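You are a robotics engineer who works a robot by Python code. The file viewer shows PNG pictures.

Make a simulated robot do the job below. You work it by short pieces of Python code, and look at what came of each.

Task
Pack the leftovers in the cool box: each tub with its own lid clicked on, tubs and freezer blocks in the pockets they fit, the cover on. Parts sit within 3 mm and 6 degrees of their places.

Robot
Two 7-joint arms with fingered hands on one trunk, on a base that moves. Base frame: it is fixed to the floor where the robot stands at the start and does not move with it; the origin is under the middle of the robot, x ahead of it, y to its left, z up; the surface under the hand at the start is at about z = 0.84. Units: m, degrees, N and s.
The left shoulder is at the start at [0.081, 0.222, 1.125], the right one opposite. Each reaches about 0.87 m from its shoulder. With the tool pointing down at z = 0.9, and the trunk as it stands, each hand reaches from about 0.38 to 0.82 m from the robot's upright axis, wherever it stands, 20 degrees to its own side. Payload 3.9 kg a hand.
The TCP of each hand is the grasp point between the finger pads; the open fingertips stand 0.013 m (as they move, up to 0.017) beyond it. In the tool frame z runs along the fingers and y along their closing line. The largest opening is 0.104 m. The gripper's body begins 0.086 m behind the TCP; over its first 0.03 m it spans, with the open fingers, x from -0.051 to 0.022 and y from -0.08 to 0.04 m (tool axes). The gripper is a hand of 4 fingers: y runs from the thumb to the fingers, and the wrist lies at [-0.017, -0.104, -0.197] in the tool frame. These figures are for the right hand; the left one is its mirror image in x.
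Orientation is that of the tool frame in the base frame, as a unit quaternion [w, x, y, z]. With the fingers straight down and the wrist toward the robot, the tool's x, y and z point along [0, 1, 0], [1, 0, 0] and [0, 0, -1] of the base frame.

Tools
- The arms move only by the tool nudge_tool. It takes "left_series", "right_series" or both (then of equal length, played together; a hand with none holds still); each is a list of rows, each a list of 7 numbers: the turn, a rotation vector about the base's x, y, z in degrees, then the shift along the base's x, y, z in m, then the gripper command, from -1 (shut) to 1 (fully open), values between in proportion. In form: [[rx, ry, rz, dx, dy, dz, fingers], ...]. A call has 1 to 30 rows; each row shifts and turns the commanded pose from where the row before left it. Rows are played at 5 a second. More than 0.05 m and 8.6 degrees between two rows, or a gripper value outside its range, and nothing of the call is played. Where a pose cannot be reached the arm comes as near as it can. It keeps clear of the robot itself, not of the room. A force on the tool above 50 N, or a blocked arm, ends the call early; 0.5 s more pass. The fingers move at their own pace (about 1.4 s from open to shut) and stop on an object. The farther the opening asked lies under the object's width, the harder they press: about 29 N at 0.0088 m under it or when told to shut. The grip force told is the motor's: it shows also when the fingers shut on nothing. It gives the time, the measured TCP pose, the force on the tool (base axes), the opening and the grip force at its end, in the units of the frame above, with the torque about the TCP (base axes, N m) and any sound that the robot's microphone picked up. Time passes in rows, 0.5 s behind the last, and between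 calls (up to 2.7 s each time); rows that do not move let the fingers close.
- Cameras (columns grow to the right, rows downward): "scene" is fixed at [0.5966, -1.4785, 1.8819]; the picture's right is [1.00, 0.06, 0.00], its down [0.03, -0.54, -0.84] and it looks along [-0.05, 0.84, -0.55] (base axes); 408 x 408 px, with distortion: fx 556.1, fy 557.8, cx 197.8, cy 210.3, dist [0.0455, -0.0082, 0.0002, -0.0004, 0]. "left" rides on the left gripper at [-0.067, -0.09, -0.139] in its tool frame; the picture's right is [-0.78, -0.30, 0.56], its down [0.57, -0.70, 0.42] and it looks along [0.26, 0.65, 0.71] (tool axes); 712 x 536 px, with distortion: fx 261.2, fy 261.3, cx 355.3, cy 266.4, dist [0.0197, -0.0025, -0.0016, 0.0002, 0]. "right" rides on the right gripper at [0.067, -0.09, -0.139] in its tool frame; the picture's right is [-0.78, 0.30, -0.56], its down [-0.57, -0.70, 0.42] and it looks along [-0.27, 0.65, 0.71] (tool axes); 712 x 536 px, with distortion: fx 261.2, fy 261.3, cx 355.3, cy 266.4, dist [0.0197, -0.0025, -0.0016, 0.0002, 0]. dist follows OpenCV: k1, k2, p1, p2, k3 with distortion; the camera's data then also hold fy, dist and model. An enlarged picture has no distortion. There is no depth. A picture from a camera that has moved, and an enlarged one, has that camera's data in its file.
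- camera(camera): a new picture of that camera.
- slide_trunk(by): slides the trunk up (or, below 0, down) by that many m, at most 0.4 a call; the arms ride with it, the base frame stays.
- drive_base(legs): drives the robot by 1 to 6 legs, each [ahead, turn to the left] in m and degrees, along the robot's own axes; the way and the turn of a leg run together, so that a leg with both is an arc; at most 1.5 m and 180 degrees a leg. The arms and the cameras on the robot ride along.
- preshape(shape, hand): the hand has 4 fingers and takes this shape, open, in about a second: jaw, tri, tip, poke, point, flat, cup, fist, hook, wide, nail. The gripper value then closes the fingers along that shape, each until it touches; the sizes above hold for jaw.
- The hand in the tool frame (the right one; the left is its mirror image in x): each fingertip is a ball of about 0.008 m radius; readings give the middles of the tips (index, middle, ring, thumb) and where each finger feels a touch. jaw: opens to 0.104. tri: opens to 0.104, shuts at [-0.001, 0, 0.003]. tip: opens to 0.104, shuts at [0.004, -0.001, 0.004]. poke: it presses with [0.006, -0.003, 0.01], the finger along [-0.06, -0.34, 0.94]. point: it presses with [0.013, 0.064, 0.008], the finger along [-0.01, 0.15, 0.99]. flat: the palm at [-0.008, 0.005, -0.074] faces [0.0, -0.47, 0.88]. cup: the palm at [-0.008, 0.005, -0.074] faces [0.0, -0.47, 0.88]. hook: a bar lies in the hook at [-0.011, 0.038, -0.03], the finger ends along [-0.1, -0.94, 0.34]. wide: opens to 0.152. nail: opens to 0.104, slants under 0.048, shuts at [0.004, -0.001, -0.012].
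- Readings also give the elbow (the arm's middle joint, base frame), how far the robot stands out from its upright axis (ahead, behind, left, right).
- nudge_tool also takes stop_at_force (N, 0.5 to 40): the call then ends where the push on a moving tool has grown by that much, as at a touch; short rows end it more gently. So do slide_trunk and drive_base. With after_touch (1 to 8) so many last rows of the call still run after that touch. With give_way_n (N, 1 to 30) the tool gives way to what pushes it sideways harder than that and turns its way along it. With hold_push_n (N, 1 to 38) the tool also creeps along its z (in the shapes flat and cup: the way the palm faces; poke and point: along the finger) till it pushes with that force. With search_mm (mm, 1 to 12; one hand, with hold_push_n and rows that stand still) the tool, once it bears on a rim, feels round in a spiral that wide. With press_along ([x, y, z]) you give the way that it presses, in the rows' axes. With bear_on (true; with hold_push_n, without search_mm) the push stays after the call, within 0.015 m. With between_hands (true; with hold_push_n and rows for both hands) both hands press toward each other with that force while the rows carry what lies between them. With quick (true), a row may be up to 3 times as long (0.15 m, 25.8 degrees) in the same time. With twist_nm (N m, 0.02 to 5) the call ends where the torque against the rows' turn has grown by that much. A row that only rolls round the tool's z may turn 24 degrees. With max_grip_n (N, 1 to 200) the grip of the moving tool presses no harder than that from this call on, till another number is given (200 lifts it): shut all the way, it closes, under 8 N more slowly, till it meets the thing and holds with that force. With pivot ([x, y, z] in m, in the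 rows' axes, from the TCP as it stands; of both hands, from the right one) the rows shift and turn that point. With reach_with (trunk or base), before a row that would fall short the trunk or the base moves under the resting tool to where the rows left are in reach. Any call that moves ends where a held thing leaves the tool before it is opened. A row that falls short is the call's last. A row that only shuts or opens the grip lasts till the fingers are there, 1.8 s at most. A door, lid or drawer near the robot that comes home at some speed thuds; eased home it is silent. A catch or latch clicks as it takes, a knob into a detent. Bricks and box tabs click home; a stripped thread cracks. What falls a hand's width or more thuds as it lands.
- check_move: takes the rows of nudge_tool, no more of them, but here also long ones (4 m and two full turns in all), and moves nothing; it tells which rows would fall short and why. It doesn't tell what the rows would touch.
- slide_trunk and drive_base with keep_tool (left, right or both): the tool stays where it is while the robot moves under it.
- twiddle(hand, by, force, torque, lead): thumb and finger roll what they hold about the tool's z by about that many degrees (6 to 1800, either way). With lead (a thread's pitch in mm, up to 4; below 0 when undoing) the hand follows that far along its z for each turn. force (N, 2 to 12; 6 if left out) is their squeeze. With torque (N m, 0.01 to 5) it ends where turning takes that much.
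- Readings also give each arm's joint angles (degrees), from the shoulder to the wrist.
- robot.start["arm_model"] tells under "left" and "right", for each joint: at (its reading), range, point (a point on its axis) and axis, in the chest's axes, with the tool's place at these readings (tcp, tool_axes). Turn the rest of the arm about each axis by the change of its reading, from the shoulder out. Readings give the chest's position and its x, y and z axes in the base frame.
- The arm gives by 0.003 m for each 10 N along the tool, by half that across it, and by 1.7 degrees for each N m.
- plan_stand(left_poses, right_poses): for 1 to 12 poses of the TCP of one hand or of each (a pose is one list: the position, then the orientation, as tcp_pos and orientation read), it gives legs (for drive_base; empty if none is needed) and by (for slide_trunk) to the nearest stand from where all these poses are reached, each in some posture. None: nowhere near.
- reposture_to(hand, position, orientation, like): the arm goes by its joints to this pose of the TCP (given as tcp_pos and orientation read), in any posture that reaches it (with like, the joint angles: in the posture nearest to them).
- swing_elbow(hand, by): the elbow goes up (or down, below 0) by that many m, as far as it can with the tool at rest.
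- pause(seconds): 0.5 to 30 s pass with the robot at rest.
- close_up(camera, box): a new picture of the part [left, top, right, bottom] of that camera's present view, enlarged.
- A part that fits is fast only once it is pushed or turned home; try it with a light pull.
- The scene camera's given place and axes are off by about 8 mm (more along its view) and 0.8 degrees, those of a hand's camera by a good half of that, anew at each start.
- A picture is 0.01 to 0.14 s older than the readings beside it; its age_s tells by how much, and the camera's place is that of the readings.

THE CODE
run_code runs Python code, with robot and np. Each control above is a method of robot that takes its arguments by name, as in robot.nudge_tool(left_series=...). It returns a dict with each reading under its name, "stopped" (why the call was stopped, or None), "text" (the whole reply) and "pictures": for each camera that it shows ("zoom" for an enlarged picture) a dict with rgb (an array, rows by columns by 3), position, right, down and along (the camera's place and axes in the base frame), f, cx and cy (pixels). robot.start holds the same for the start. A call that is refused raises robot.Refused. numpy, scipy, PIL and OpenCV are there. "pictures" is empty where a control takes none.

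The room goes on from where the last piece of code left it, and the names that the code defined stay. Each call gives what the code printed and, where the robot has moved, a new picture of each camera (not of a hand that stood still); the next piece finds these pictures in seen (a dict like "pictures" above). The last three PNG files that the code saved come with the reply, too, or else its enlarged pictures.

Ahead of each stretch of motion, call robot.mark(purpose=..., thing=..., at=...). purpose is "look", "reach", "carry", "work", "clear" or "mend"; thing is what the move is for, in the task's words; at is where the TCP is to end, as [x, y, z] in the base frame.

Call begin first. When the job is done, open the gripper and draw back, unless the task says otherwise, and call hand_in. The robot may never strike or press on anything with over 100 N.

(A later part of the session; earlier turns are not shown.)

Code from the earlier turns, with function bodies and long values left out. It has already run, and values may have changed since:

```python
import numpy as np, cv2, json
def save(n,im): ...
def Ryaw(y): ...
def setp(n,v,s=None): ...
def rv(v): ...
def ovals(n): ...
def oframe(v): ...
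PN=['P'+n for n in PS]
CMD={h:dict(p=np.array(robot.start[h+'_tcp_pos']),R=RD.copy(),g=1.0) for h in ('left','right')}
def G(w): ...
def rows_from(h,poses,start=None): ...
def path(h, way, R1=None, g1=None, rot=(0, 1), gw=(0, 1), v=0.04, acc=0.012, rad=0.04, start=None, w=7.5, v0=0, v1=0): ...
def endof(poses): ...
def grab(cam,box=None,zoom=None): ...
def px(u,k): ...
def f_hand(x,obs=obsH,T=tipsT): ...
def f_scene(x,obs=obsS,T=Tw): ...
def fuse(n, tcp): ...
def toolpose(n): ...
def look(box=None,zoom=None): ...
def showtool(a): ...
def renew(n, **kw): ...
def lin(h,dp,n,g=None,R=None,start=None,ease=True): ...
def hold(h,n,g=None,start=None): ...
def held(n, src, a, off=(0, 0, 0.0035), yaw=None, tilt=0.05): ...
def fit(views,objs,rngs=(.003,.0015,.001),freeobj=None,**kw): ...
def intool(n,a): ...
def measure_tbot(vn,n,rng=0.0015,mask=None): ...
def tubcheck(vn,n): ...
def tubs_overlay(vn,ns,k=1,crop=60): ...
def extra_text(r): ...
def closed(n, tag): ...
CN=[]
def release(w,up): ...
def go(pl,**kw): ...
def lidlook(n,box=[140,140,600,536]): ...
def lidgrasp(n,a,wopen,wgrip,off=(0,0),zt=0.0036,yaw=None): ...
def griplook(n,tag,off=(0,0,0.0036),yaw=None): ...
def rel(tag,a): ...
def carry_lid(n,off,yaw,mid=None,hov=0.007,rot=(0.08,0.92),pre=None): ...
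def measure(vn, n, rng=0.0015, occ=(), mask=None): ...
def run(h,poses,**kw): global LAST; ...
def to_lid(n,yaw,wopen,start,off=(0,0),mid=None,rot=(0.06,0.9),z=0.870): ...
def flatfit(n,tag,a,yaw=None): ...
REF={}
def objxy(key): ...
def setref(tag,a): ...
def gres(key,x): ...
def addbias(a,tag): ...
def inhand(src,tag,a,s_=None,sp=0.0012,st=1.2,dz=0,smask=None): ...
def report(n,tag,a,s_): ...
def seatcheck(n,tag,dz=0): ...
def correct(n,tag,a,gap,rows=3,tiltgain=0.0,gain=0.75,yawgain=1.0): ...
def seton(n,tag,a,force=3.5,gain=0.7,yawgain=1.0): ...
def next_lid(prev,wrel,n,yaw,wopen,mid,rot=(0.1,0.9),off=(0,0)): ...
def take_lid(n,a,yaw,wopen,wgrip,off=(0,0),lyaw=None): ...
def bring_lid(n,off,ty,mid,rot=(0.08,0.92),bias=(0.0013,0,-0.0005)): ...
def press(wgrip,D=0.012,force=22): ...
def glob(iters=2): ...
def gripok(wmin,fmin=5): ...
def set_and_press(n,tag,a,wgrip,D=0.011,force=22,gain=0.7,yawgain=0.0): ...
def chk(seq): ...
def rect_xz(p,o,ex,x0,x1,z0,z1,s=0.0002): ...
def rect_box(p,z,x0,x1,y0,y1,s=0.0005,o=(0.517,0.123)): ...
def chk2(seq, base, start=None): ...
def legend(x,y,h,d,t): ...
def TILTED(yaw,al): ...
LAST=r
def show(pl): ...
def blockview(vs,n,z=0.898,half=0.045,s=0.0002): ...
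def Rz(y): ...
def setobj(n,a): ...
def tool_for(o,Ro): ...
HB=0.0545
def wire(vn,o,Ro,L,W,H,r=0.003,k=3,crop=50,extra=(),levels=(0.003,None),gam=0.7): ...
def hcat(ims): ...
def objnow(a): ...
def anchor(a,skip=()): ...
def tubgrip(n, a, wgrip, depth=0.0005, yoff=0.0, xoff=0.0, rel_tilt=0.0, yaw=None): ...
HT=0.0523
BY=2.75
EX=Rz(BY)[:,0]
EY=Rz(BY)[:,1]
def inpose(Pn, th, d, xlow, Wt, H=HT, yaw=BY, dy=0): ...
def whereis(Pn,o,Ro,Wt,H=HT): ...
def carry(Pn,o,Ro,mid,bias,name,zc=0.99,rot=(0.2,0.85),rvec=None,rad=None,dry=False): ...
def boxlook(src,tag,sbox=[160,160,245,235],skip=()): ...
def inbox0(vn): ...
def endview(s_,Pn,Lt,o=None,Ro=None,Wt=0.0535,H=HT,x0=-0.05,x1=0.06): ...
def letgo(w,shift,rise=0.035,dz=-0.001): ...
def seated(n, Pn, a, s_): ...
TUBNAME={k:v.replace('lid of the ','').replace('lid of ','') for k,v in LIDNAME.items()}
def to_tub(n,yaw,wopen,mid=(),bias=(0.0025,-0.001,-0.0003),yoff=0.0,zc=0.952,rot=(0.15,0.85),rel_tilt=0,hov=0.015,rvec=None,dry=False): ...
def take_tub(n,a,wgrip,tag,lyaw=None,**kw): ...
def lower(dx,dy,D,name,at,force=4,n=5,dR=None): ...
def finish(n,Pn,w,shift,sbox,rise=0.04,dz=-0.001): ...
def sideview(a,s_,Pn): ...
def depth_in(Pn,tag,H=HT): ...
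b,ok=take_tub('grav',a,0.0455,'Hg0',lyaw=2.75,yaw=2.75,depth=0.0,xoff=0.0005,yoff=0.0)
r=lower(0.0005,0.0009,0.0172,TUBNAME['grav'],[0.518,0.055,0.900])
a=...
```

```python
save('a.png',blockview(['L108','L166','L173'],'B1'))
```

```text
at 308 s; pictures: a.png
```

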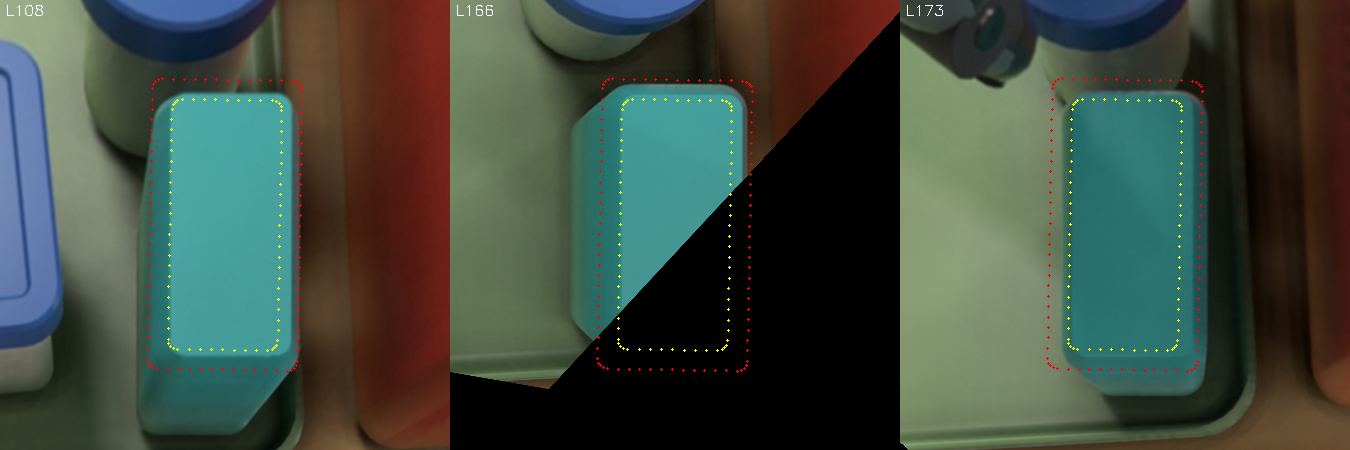

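```python
setp('B1.x',0.4146,.01); setp('B1.y',0.3432,.01); setp('B1.yaw',np.radians(89.9),.1)
b,ok=take_tub('berr',a,0.0325,'Hb0',lyaw=-28,yaw=-28,depth=0.0002,xoff=0.0008)
if ok:
    CN.remove('Cberr')
    o,Ro=inpose('Pberr',1.5,-0.005,0.0012,0.0403)
    r=carry('Pberr',o,Ro,[],[0.0025,-0.0016,-0.0003],TUBNAME['berr'],rot=(0.22,0.8)); gripok(0.032)
    if r:
        a,s_=boxlook('Cberr','Hb2',sbox=[165,178,235,243])
        whereis('Pberr',*oframe(ovals('Hb2')),0.0403); whereis('Pberr',*objnow(a),0.0403)
        save('c.png',wire(a,*oframe(ovals('Hb2')),.0403,.0403,HT,r=.0201,extra=['Pberr'],k=3,levels=(0.0097,None)))
```

```text
shift mm [ -1.2  -0.5 -15.5]
t 311.2   
   pos [0.4773 0.3514 0.8959] ypr [-27.99   0.16   0.04] read-cmd [ 1.7 -1.3  0.5] F [-0.5, 0.8, 0.2] mean [0.24, 0.18, 0.07] T [0.0, 0.02, 0.0] open 0.0359 grip 10.5
   q [21.3, 122.9, -47.4, 122.4, 98.7, -19.1, 13.3] elbow [0.0981, 0.5004, 1.2708] touch [[-0.0074, 0.0215, 0.0026], [0.0091, 0.0212, 0.0038], None, [0.0004, -0.0215, 0.0024]]
grip ok
tool by vision [0.4783 0.3508 0.8956] [-28.09   0.17   0.28] minus cmd [ 2.6 -2.   0.2] [ 0.17  0.2  -0.12]
   anchors {'Fdump.t': 48, 'Fdump.b': 10, 'Fdump.g': 5, 'Fsaus.t': 49, 'Fsaus.g': 88, 'Foli.b': 15, 'Fcar.t': 21, 'Fcar.b': 19, 'Fcar.g': 108, 'Fpeas.b': 25}
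Hb0      x0.4795 y0.3519 z0.8959 yaw -28.00 L45.7 W45.7 r9.3 h9.7 g6.5  L175:55/0.07
Hb0 in tool [ 1.61  0.6  -0.23] rot vs tool (base axes) [-0.29 -0.17  0.09] sd [0.18, 0.19, 0.0, 0.0, 0.0, 0.0]
19 rows; min wrist dist 0.384 target [ 0.5223 -0.0165  0.9169] [ 2.66  0.18 -1.21]
t 315.5   
   pos [ 0.5206 -0.0163  0.9156] ypr [ 2.92  0.05 -1.22] read-cmd [ 0.8 -1.4 -1.6] F [-0.3, -0.5, -1.6] mean None T [-0.02, 0.02, 0.0] open 0.0368 grip 15.0
   q [58.6, 47.2, -57.4, 103.8, 36.1, -91.4, 84.0] elbow [0.2947, 0.3202, 1.0516] touch [[-0.0071, 0.0217, 0.0025], [0.0084, 0.0219, 0.004], None, [0.0015, -0.0225, 0.0027]]
grip ok
tool by vision [ 0.5208 -0.0167  0.9164] [ 2.77  0.2  -1.14] minus cmd [ 1.  -1.7 -0.7] [0.02 0.07 0.1 ]
   anchors {'Fdump.b': 13, 'Fcrk.t': 13, 'Fcrk.g': 28, 'Foli.t': 8, 'Foli.b': 14, 'Foli.g': 13, 'Fpeas.t': 28, 'Fpeas.b': 11, 'Fpeas.g': 40, 'Fgrav.t': 11, 'Fgrav.b': 6, 'Fgrav.g': 17, 'Pb1.t': 64, 'Fdump.g': 4}
hand only: Hb2 in tool [ 1.77  0.51 -0.06] rot vs tool (base axes) [-1.4  -0.07  0.07] sd [0.52, 0.35, 0.76, 0.0, 0.74, 0.86]
Hb2      x0.5207 y-0.0152 z0.9172 yaw   2.85 L45.7 W45.7 r9.3 h9.7 g6.5 tilt -1.5 -0.9 L176:55/0.06 S177:24/0.15
Hb2 in tool [ 1.49 -0.   -0.77] rot vs tool (base axes) [-1.75  0.25  0.07] sd [0.2, 0.19, 0.32, 0.0, 0.66, 0.69]
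   near bottom edge: inside by -1.6  along -1.6  height 5.3
   far bottom edge: inside by 3.8  along -1.5  height 5.9
   lean toward robot 0.8, along 1.5, yaw off 0.11
   near bottom edge: inside by -0.4  along -0.1  height 4.6
   far bottom edge: inside by 2.6  along 0.0  height 5.6
   lean toward robot 1.4, along -0.0, yaw off 0.10
at 315 s; pictures: scene, left, a.png, b.png, c.png
```

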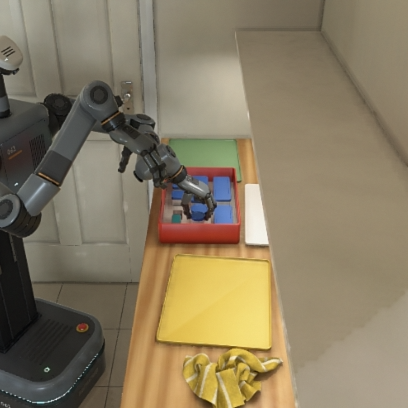

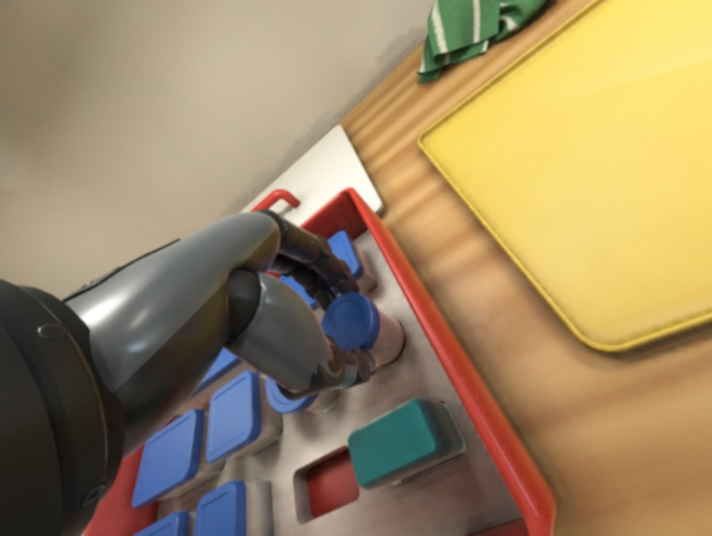

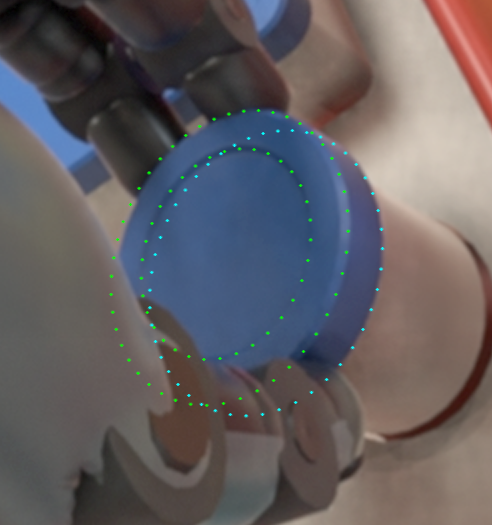

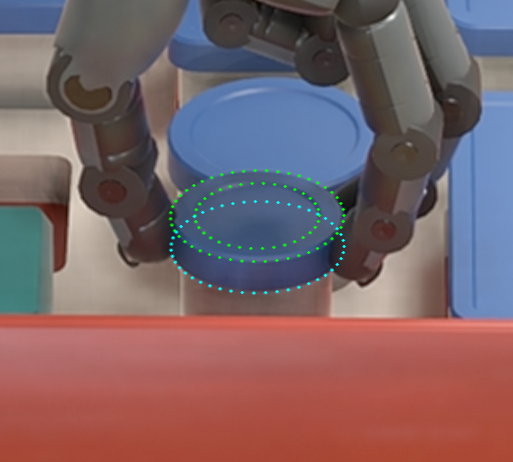

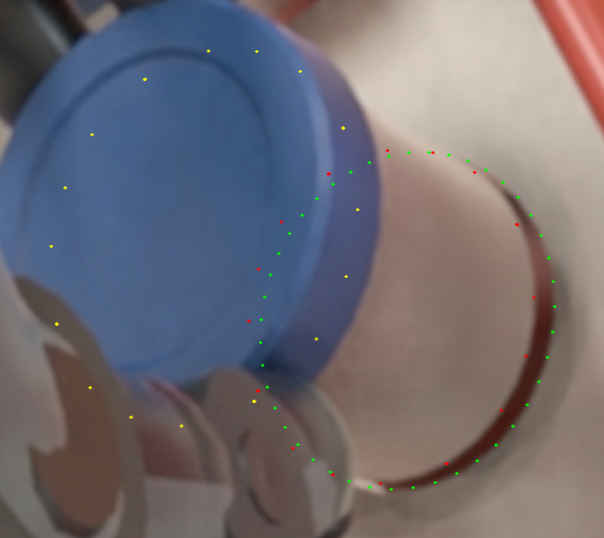

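```python
r=lower(0.0014,0.0008,0.0192,TUBNAME['berr'],[0.523,-0.016,0.897])
a,s_=boxlook('Cberr','Hb3',sbox=[165,178,235,243])
whereis('Pberr',*oframe(ovals('Hb3')),0.0403); print('depth',depth_in('Pberr','Hb3'))
save('c.png',sideview(a,s_,'Pberr'))
```

```text
t 317.2   
   pos [ 0.523  -0.0164  0.8975] ypr [ 2.91  0.21 -1.22] read-cmd [ 1.8 -2.3 -0.5] F [-0.2, 0.5, -0.8] mean None T [0.0, 0.02, 0.03] open 0.0368 grip 14.4
   q [57.2, 46.7, -58.4, 102.6, 34.4, -89.5, 84.3] elbow [0.2927, 0.3228, 1.0444] touch [[-0.0067, 0.0211, 0.0038], [0.0095, 0.0221, 0.0038], None, [-0.0002, -0.0228, 0.0014]]
tool by vision [ 0.5231 -0.016   0.8975] [ 2.8   0.21 -1.09] minus cmd [ 2.  -1.9 -0.5] [0.02 0.13 0.14]
   anchors {'Fdump.b': 17, 'Fcrk.t': 12, 'Fcrk.g': 27, 'Foli.b': 10, 'Fpeas.t': 18, 'Fpeas.b': 7, 'Fpeas.g': 29, 'Fgrav.t': 4, 'Fgrav.b': 4, 'Fgrav.g': 24, 'Pb1.t': 52}
hand only: Hb3 in tool [ 1.7   0.48 -0.1 ] rot vs tool (base axes) [-0.56 -0.26  0.08] sd [0.57, 0.42, 0.84, 0.0, 0.78, 0.87]
Hb3      x0.5230 y-0.0146 z0.8984 yaw   2.89 L45.7 W45.7 r9.3 h9.7 g6.5 tilt -0.5 -1.1 L178:37/0.09 S179:38/0.10
Hb3 in tool [ 1.36 -0.07 -0.87] rot vs tool (base axes) [-0.77 -0.01  0.08] sd [0.17, 0.22, 0.29, 0.0, 0.67, 0.63]
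   near bottom edge: inside by 1.0  along -0.3  height -13.6
   far bottom edge: inside by 1.2  along -0.2  height -12.9
   lean toward robot 1.1, along 0.6, yaw off 0.14
depth 0.013233338718307897
at 317 s; pictures: scene, left, a.png, b.png, c.png
```

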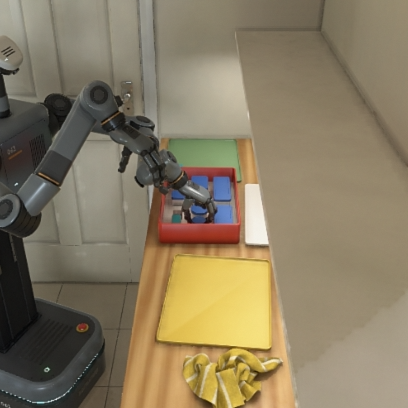

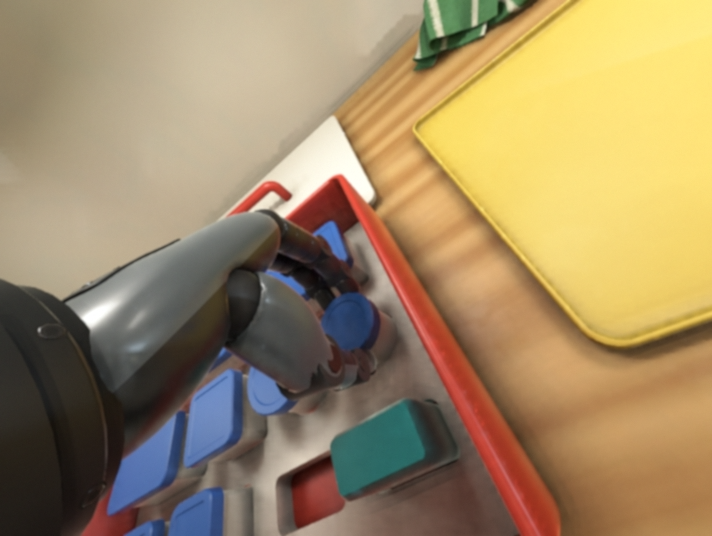

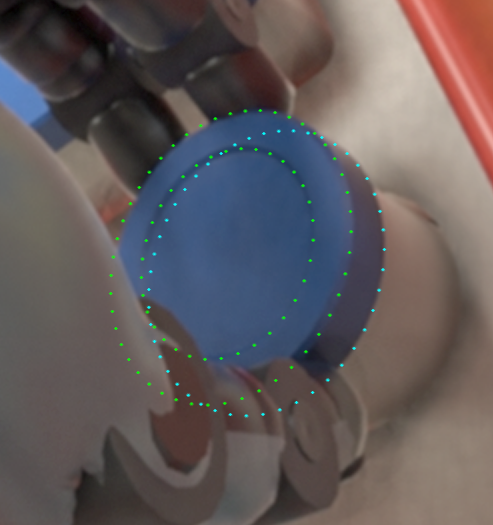

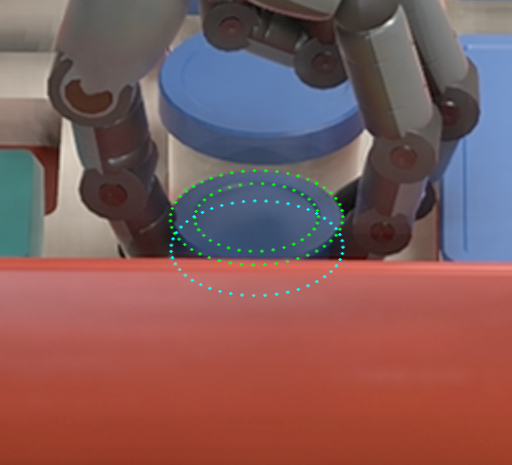

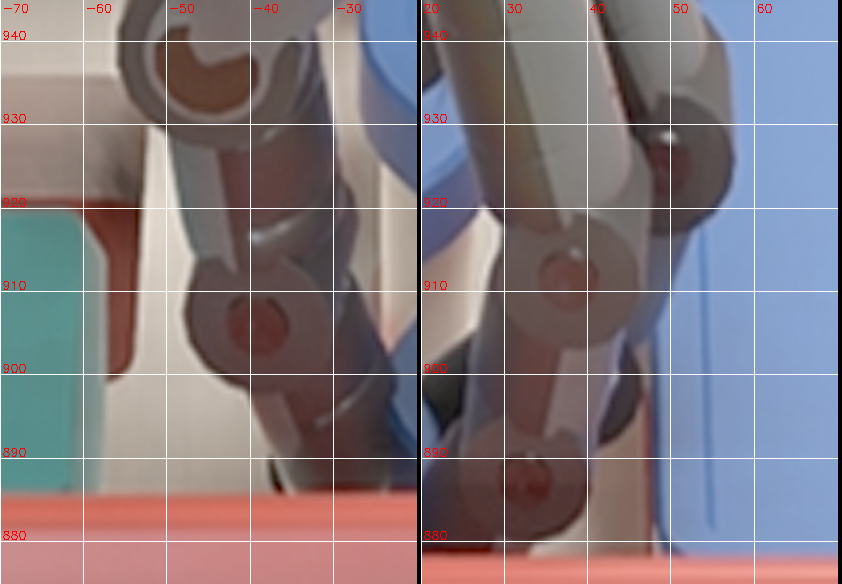

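```python
ok=finish('berr','Pberr',0.045,-EX*0.0025,[165,178,235,243],dz=-0.0005)
v=ovals('B1'); R1=Ryaw(-0.1); c=CMD['left']['p']
tgt=np.array([v[0],v[1],0.911])-R1[:,0]*0.0003-np.array([0.0025,-0.0012,0.0])
pl=path('left',[(c[0],c[1],0.952),(0.47,0.2,0.952),(tgt[0],tgt[1],0.952),tuple(tgt)],R1,G(0.066),rot=(0.15,0.85),gw=(0.15,0.7),rad=[0.03,0.12,0.025],v=0.046,acc=0.012)
show(pl); print(robot.check_move(left_series=rows_from('left',pl+lin('left',[0,0,-0.018],1,start=endof(pl))))['text'])
```

```text
t 319.2   
   pos [ 0.5197 -0.0171  0.9363] ypr [ 2.92  0.05 -1.22] read-cmd [ 1.  -2.9 -1.7] F [-0.3, 0.5, -0.7] mean None T [0.01, -0.01, -0.01] open 0.0451 grip 0.1
   q [60.4, 47.9, -56.2, 104.5, 38.2, -93.1, 83.3] elbow [0.2975, 0.3193, 1.0622] touch None
tool by vision [ 0.5204 -0.0163  0.9376] [ 2.85  0.15 -1.17] minus cmd [ 1.7 -2.1 -0.4] [-0.03  0.04  0.19]
   anchors {'Fdump.b': 6, 'Fdump.g': 29, 'Fcrk.t': 17, 'Fcrk.b': 31, 'Fcrk.g': 39, 'Foli.t': 12, 'Foli.b': 15, 'Foli.g': 13, 'Fcar.t': 7, 'Fcar.g': 10, 'Fpeas.t': 27, 'Fpeas.b': 9, 'Fpeas.g': 45, 'Fgrav.t': 6, 'Fgrav.b': 7, 'Fgrav.g': 12, 'Pb1.t': 67, 'Fcar.b': 4}
Fberr    x0.5235 y-0.0157 z0.8959 yaw   2.75 L45.7 W45.7 r9.3 h9.7 g6.5 tilt -0.7 -0.2 L180:65/0.09 S181:38/0.11
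   off pocket mm [-0.6 -0.8 36.6]
[ 0.518 -0.013  0.944] [ 2.66  0.18 -1.21] wrist dist 0.471 wrist [ 4.100e-01 -1.000e-03  1.139e+00]
[0.515 0.002 0.951] [ 2.66  0.18 -1.21] wrist dist 0.460 wrist [0.406 0.013 1.146]
[0.509 0.029 0.952] [ 2.66  0.18 -1.21] wrist dist 0.441 wrist [0.4   0.04  1.147]
[0.5   0.067 0.952] [ 2.49  0.17 -1.14] wrist dist 0.416 wrist [0.392 0.079 1.147]
[0.49  0.111 0.952] [ 2.09  0.15 -0.96] wrist dist 0.389 wrist [0.382 0.124 1.147]
[0.479 0.155 0.952] [ 1.59  0.12 -0.74] wrist dist 0.366 wrist [0.372 0.169 1.148]
[0.467 0.199 0.952] [ 1.05  0.08 -0.5 ] wrist dist 0.346 wrist [0.361 0.213 1.148]
[0.453 0.242 0.952] [ 0.54  0.05 -0.28] wrist dist 0.330 wrist [0.347 0.257 1.149]
[0.437 0.283 0.952] [ 0.13  0.02 -0.1 ] wrist dist 0.318 wrist [0.332 0.299 1.149]
[0.424 0.314 0.952] [-0.09  0.   -0.  ] wrist dist 0.311 wrist [0.32  0.331 1.149]
[0.416 0.334 0.949] [-0.1 -0.   0. ] wrist dist 0.309 wrist [0.312 0.351 1.146]
[0.412 0.343 0.936] [-0.1 -0.   0. ] wrist dist 0.307 wrist [0.308 0.36  1.133]
[0.412 0.344 0.918] [-0.1 -0.   0. ] wrist dist 0.307 wrist [0.308 0.361 1.115]
[0.412 0.344 0.911] [-0.1 -0.   0. ] wrist dist 0.308 wrist [0.308 0.361 1.108]
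every row is in reach
left fingertips at the last pose, as now bent (base frame): [[0.444, 0.332, 0.889], [0.444, 0.353, 0.889], [0.407, 0.372, 0.948], [0.382, 0.342, 0.89]]
at 319 s; pictures: scene, left, a.png, c.png
```

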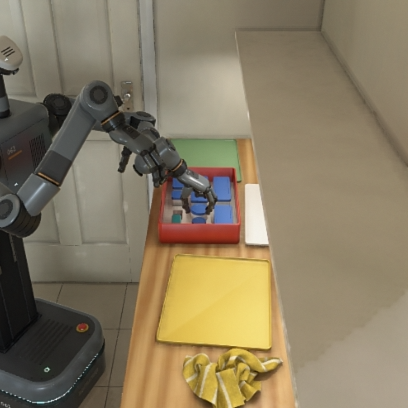

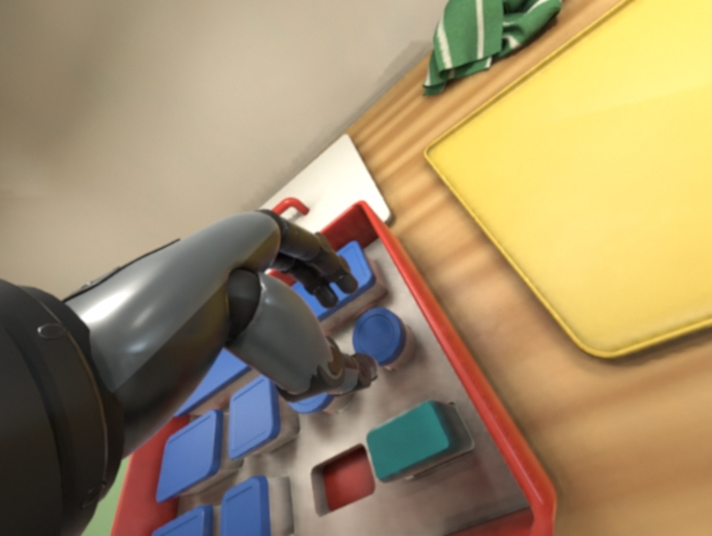

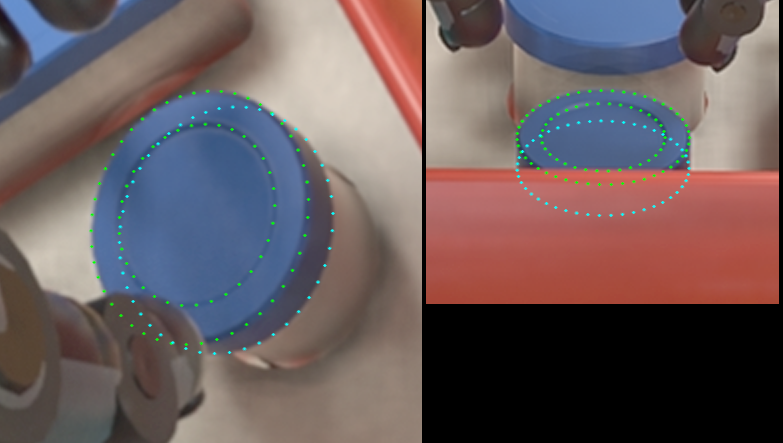

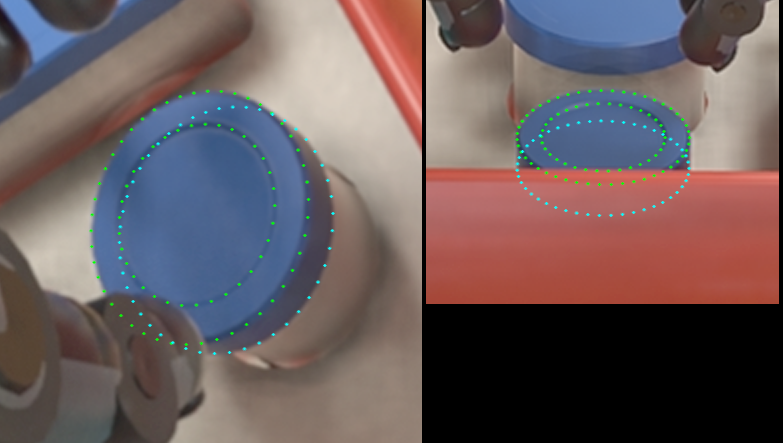

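```python
robot.mark(purpose='reach',thing='freezer block',at=[v[0],v[1],0.895])
r=go(pl)
a=look([200,100,712,536]); anchor(a); s_=grab('scene',[150,130,215,195],6)
p,R=toolpose(a); print('block in tool',((ovals('B1')[:3]-p)@R*1000).round(1),LAST['left_fingertips'])
save('a.png',blockview([a,s_],'B1'))
```

```text
t 322.4   
   pos [0.4137 0.3426 0.9117] ypr [-0.32  0.   -0.32] read-cmd [ 1.6 -1.5  0.7] F [-0.7, -0.7, -0.6] mean None T [-0.01, 0.04, 0.04] open 0.0648 grip 0.0
   q [30.4, 136.2, -64.4, 141.8, 44.1, -25.4, 88.0] elbow [0.0473, 0.4851, 1.3055] touch None
tool by vision [0.4148 0.3422 0.9119] [-0.33  0.09 -0.14] minus cmd [ 2.7 -1.9  0.9] [ 0.09 -0.14 -0.23]
   anchors {'Fdump.t': 33, 'Fdump.g': 20, 'Fsaus.t': 15, 'Fsaus.g': 88, 'Foli.t': 10, 'Foli.b': 14, 'Foli.g': 36, 'Fcar.t': 9, 'Fcar.g': 75, 'Fpeas.b': 26, 'Fpeas.g': 6, 'Pb1.t': 4}
block in tool [ 1.  -0.2 14.3] [[-0.0104, 0.0398, 0.0035], [0.0109, 0.0395, 0.0045], [0.0301, -0.0064, -0.0541], [-0.0004, -0.0416, 0.0029]]
at 322 s; pictures: scene, left, a.png
```

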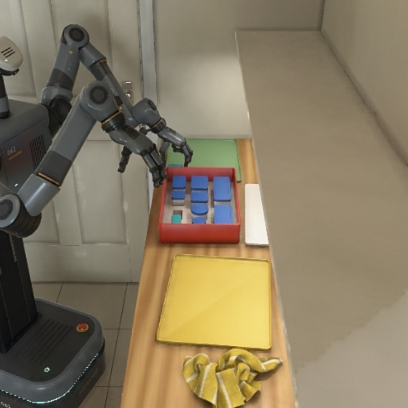

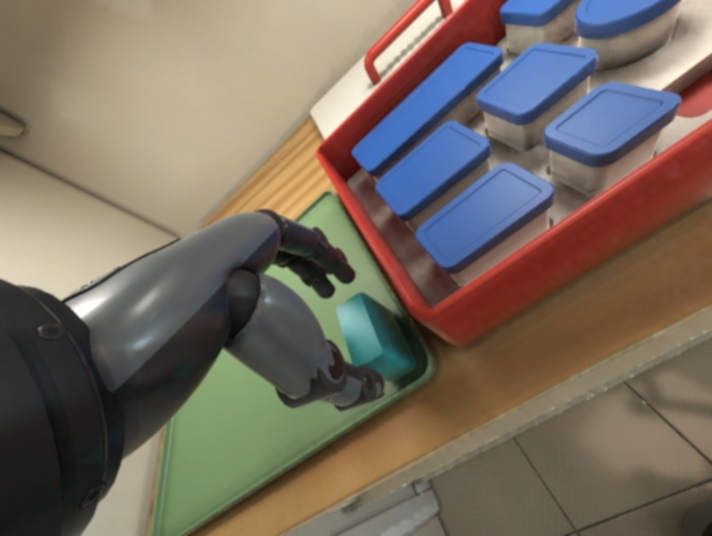

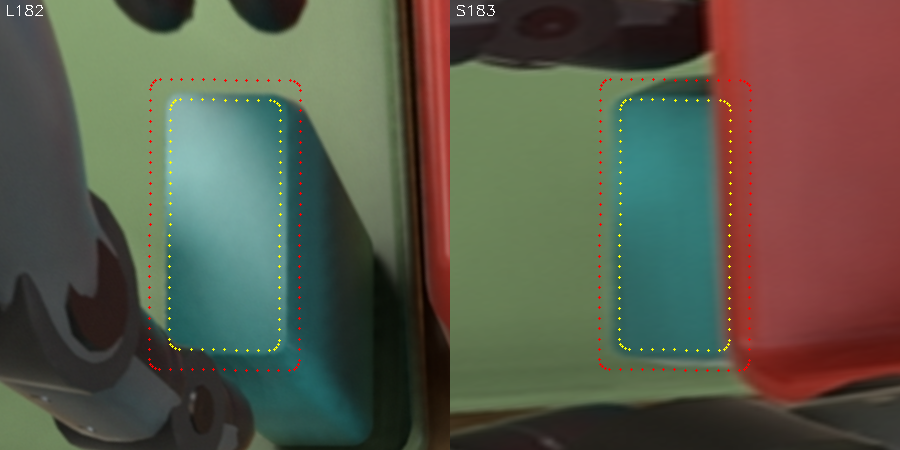

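```python
setp('B1.y',0.3429,.01)
pl=lin('left',[0,0.0003,-0.016],4); pl+=hold('left',1,start=endof(pl)); pl+=hold('left',3,G(0.046),start=endof(pl))
r=go(pl); gripok(0.046)
b=look([200,100,712,536]); anchor(b); s_=grab('scene',[150,130,215,195],6)
p,R=toolpose(b); print('block in tool',((ovals('B1')[:3]-p)@R*1000).round(1), LAST['left_fingertips'])
save('a.png',blockview([b,s_],'B1'))
```

```text
t 325.2   
   pos [0.4148 0.3416 0.8953] ypr [-0.32 -0.08 -0.24] read-cmd [ 2.7 -2.8  0.3] F [0.3, -0.2, 1.1] mean [0.02, 0.13, -0.12] T [0.02, -0.02, 0.01] open 0.05 grip 11.5
   q [30.9, 133.1, -67.2, 140.6, 38.5, -26.3, 91.1] elbow [0.0587, 0.4909, 1.2955] touch [[-0.0087, 0.029, 0.0042], [0.0108, 0.0293, 0.0039], None, [0.0005, -0.0286, 0.003]]
grip ok
tool by vision [0.4159 0.3417 0.8957] [-0.28  0.08 -0.2 ] minus cmd [ 3.8 -2.7  0.7] [ 0.08 -0.2  -0.18]
   anchors {'Fdump.t': 13, 'Fdump.g': 20, 'Fsaus.t': 17, 'Fsaus.g': 88, 'Foli.b': 15, 'Foli.g': 22, 'Fcar.t': 9, 'Fcar.g': 74, 'Fpeas.b': 7}
block in tool [ 1.2 -1.3 -1.9] [[-0.0099, 0.0333, 0.0032], [0.0111, 0.0336, 0.0036], [0.0302, -0.0059, -0.0619], [-0.0003, -0.035, 0.0031]]
at 325 s; pictures: scene, left, a.png
```

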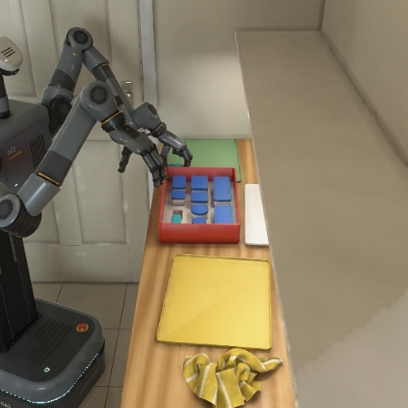

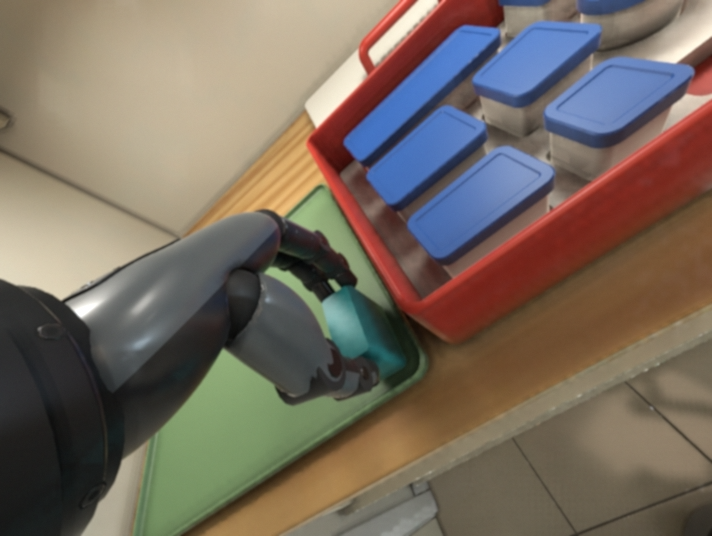

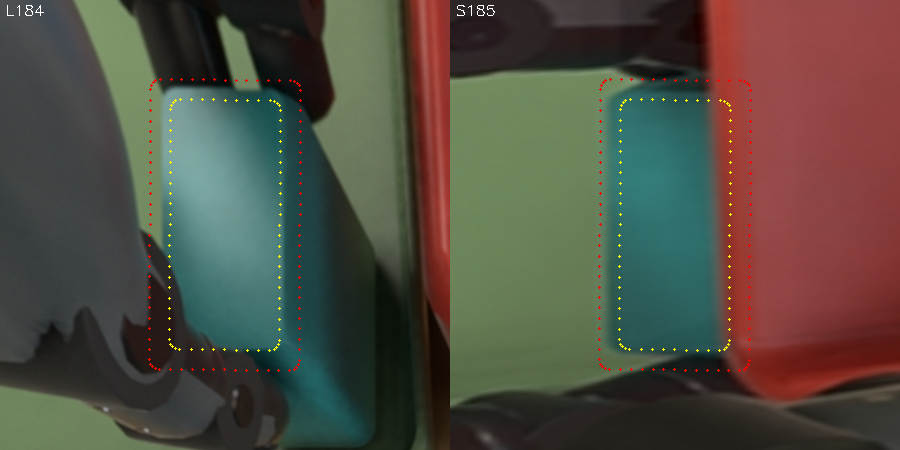

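```python
setp('B1.x',0.4160,.01); setp('B1.y',0.3433,.01); setobj('B1',b); BREF=b; print(REF['off'])
P=ovals('Pb1'); Ro=rv(-np.radians(2)*EX)@Rz(BY)
o=P[:3]+[0,0,0.006]+Ro[:,2]*HB-EY*0.0002
r=carry('Pb1',o,Ro,[(0.45,0.22)],[0.0025,-0.0016,-0.0003],'freezer block',rot=(0.2,0.82)); gripok(0.045)
a=look([200,100,712,536]); anchor(a); s_=grab('scene',[150,165,215,240],6)
o,Ro=objnow(a); print('bottom - pocket mm',((o+Ro@[0,0,-HB]-P[:3])@Rz(BY)*1000).round(1))
save('a.png',hcat([wire(BREF,*objnow(BREF),.058,.030,HB,r=.005),wire(a,o,Ro,.058,.030,HB,r=.005,extra=['Pb1'])]))
save('b.png',wire(s_,o,Ro,.058,.030,HB,r=.005,extra=['Pb1'],k=3,crop=150))
```

```text
[ 1.57474870e-03  8.35589794e-05 -1.91321902e-03]
22 rows; min wrist dist 0.308 target [0.4454 0.0711 0.9179] [-87.43   0.09  -2.2 ]
t 330.0   
   pos [0.4445 0.0726 0.9175] ypr [-8.713e+01  6.000e-02 -2.300e+00] read-cmd [ 1.6 -0.1 -0.7] F [-0.6, 0.1, -0.9] mean None T [-0.01, 0.01, -0.02] open 0.0506 grip 14.5
   q [48.3, 79.2, -44.9, 114.7, 105.0, -55.5, -27.1] elbow [0.2312, 0.4562, 1.1217] touch [[-0.008, 0.0288, 0.0051], [0.011, 0.028, 0.0035], None, [0.0001, -0.0285, 0.0029]]
grip ok
tool by vision [0.4456 0.0721 0.9181] [-8.714e+01 -4.000e-02 -2.170e+00] minus cmd [ 2.6 -0.6 -0.1] [0.02 0.12 0.29]
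   anchors {'Fdump.t': 22, 'Fdump.g': 22, 'Fcrk.b': 32, 'Fcrk.g': 39, 'Foli.t': 29, 'Foli.g': 52, 'Fpeas.t': 34, 'Fpeas.b': 24, 'Fpeas.g': 80, 'Fgrav.t': 10, 'Fberr.t': 8, 'Fberr.g': 13, 'Pb1.t': 9, 'Fcrk.t': 33}
bottom - pocket mm [0.1 0.8 6.2]
at 330 s; pictures: scene, left, a.png, b.png
```

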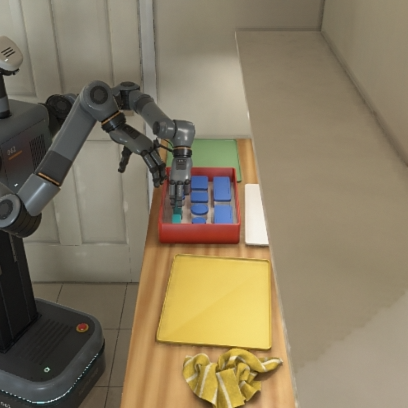

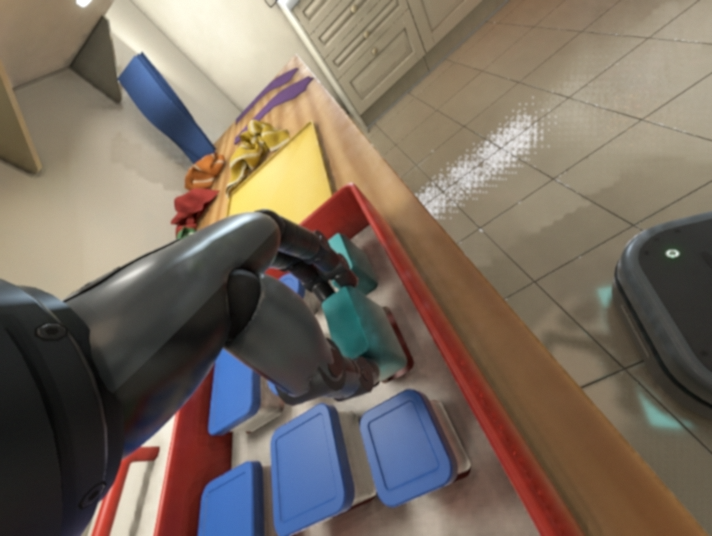

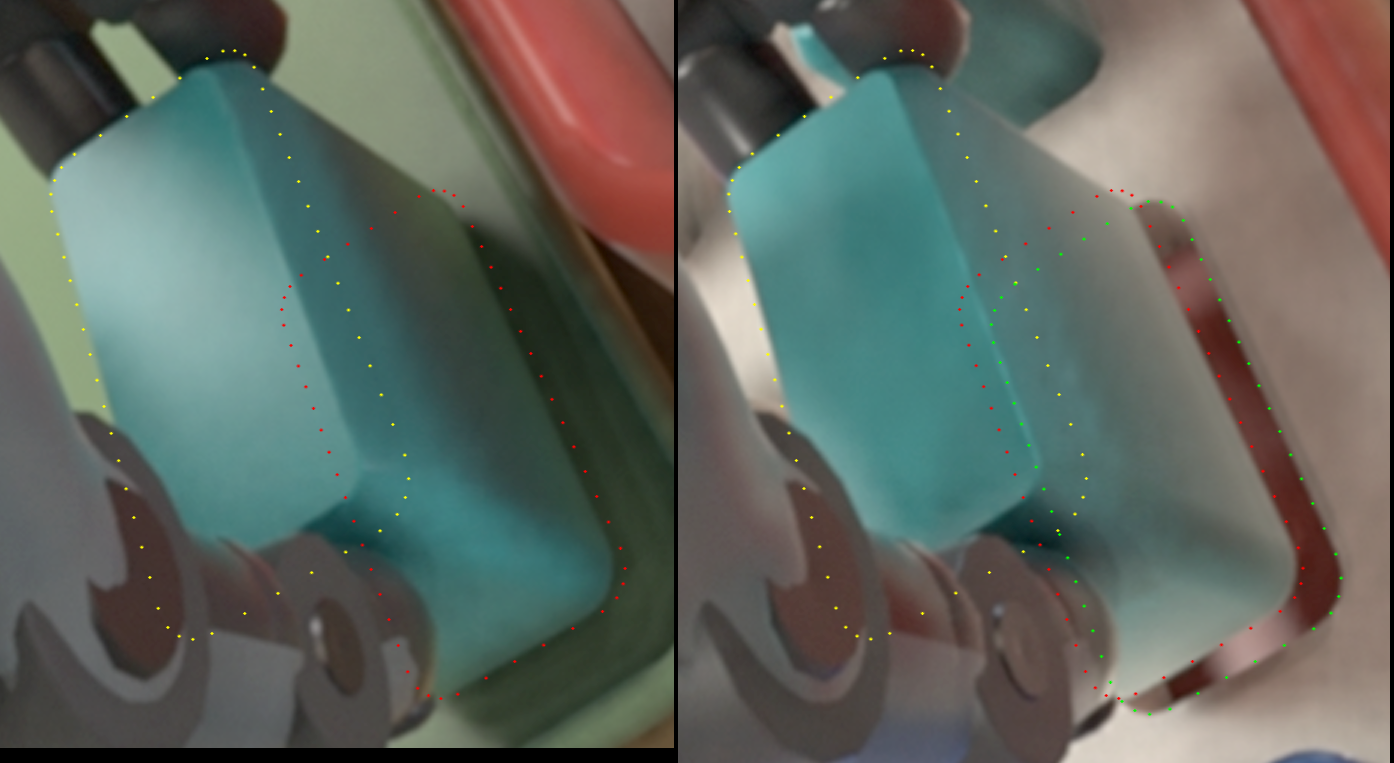

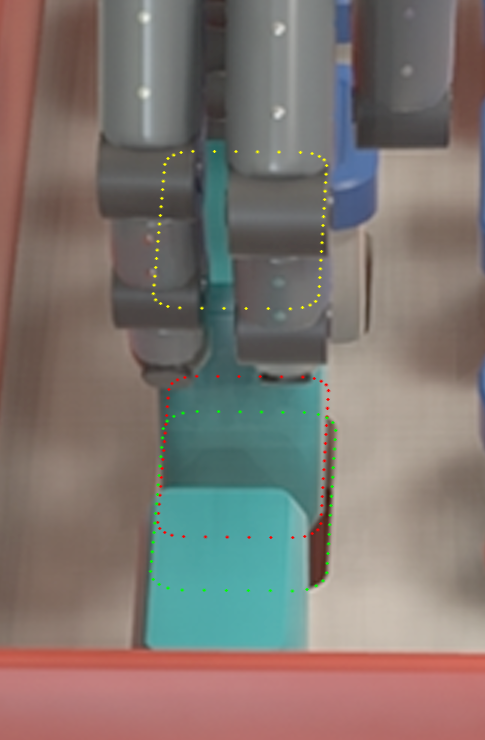

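```python
r=lower(0.0,-0.0004,0.0187,'freezer block',[0.4455,0.071,0.899])
a=look([200,100,712,536]); anchor(a); s_=grab('scene',[150,165,215,240],6)
o,Ro=objnow(a); print('bottom - pocket mm',((o+Ro@[0,0,-HB]-P[:3])@Rz(BY)*1000).round(1))
save('a.png',hcat([wire(a,o,Ro,.058,.030,HB,r=.005,extra=['Pb1'],crop=120),wire(s_,o,Ro,.058,.030,HB,r=.005,extra=['Pb1'],k=3,crop=150)]))
```

```text
t 331.6   
   pos [0.4451 0.0714 0.9004] ypr [-8.713e+01  6.000e-02 -2.300e+00] read-cmd [ 2.2 -0.9  0.9] F [0.5, 0.1, -0.4] mean None T [0.0, -0.02, 0.0] open 0.0506 grip 15.3
   q [47.0, 78.0, -46.0, 114.3, 103.2, -54.0, -27.5] elbow [0.2312, 0.4563, 1.1119] touch [[-0.0075, 0.0299, 0.0038], [0.011, 0.0275, 0.0041], None, [0.0004, -0.0291, 0.0027]]
tool by vision [0.4459 0.0705 0.9003] [-8.713e+01  1.000e-02 -2.100e+00] minus cmd [ 2.9 -1.8  0.8] [0.09 0.08 0.3 ]
   anchors {'Fdump.t': 12, 'Fdump.g': 11, 'Fcrk.b': 30, 'Fcrk.g': 15, 'Foli.t': 31, 'Foli.g': 52, 'Fpeas.t': 27, 'Fpeas.b': 23, 'Fpeas.g': 75, 'Fgrav.t': 16, 'Fgrav.g': 13, 'Fberr.t': 6, 'Fberr.b': 5, 'Fberr.g': 12}
bottom - pocket mm [  0.4  -0.7 -11.6]
at 332 s; pictures: scene, left, a.png
```

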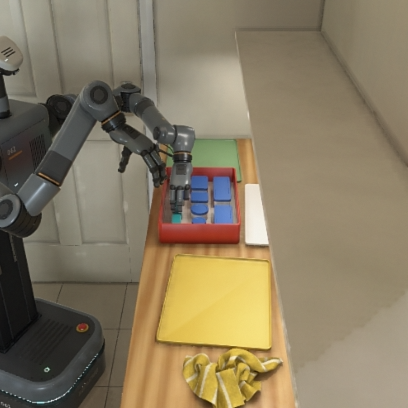

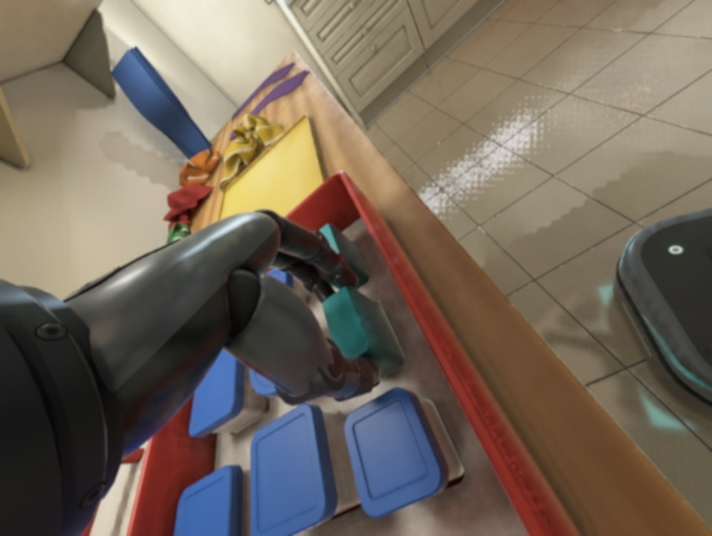

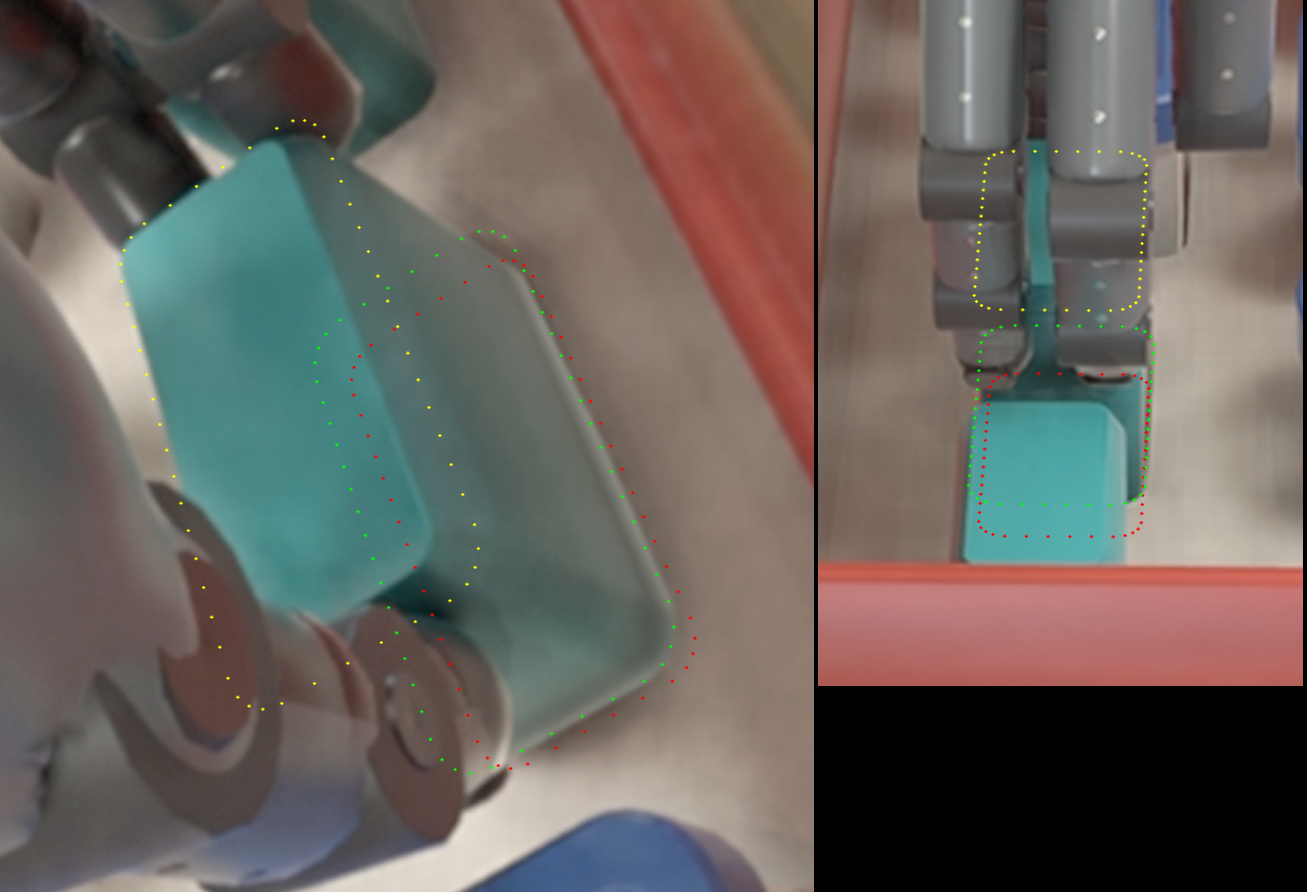

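```python
robot.mark(purpose='clear',thing='freezer block',at=[0.4455,0.071,0.945])
r=go(letgo(0.057,EY*0.0005,rise=0.042,dz=-0.0015))
PN.remove('Pb1'); setp('B1.x',P[0],.01); setp('B1.y',P[1],.01); setp('B1.yaw',np.radians(2.75),.1)
a=look([100,60,712,536]); anchor(a); s_=grab('scene',[150,155,275,255],6)
save('a.png',hcat([blockview([a],'B1'),blockview([a,s_],'B2')]))
save('b.png',tubs_overlay(s_,CN+['B1','B2'],2,200))
```

```text
t 333.6   
   pos [0.4451 0.0706 0.9433] ypr [-87.14   0.17  -2.3 ] read-cmd [ 2.2 -2.2  1.8] F [0.2, 0.0, 1.0] mean None T [-0.02, 0.05, -0.02] open 0.0567 grip 0.1
   q [50.5, 80.0, -43.9, 114.9, 106.8, -57.4, -26.0] elbow [0.2361, 0.4582, 1.1288] touch None
tool by vision [0.4451 0.0704 0.9425] [-8.714e+01  5.000e-02 -2.150e+00] minus cmd [ 2.2 -2.5  1. ] [0.05 0.04 0.29]
   anchors {'Fdump.t': 33, 'Fdump.g': 31, 'Fcrk.t': 37, 'Fcrk.b': 23, 'Fcrk.g': 52, 'Foli.t': 15, 'Foli.g': 52, 'Fpeas.t': 30, 'Fpeas.b': 24, 'Fpeas.g': 80, 'Fberr.t': 6, 'Fberr.g': 14}
at 334 s; pictures: scene, left, a.png, b.png
```

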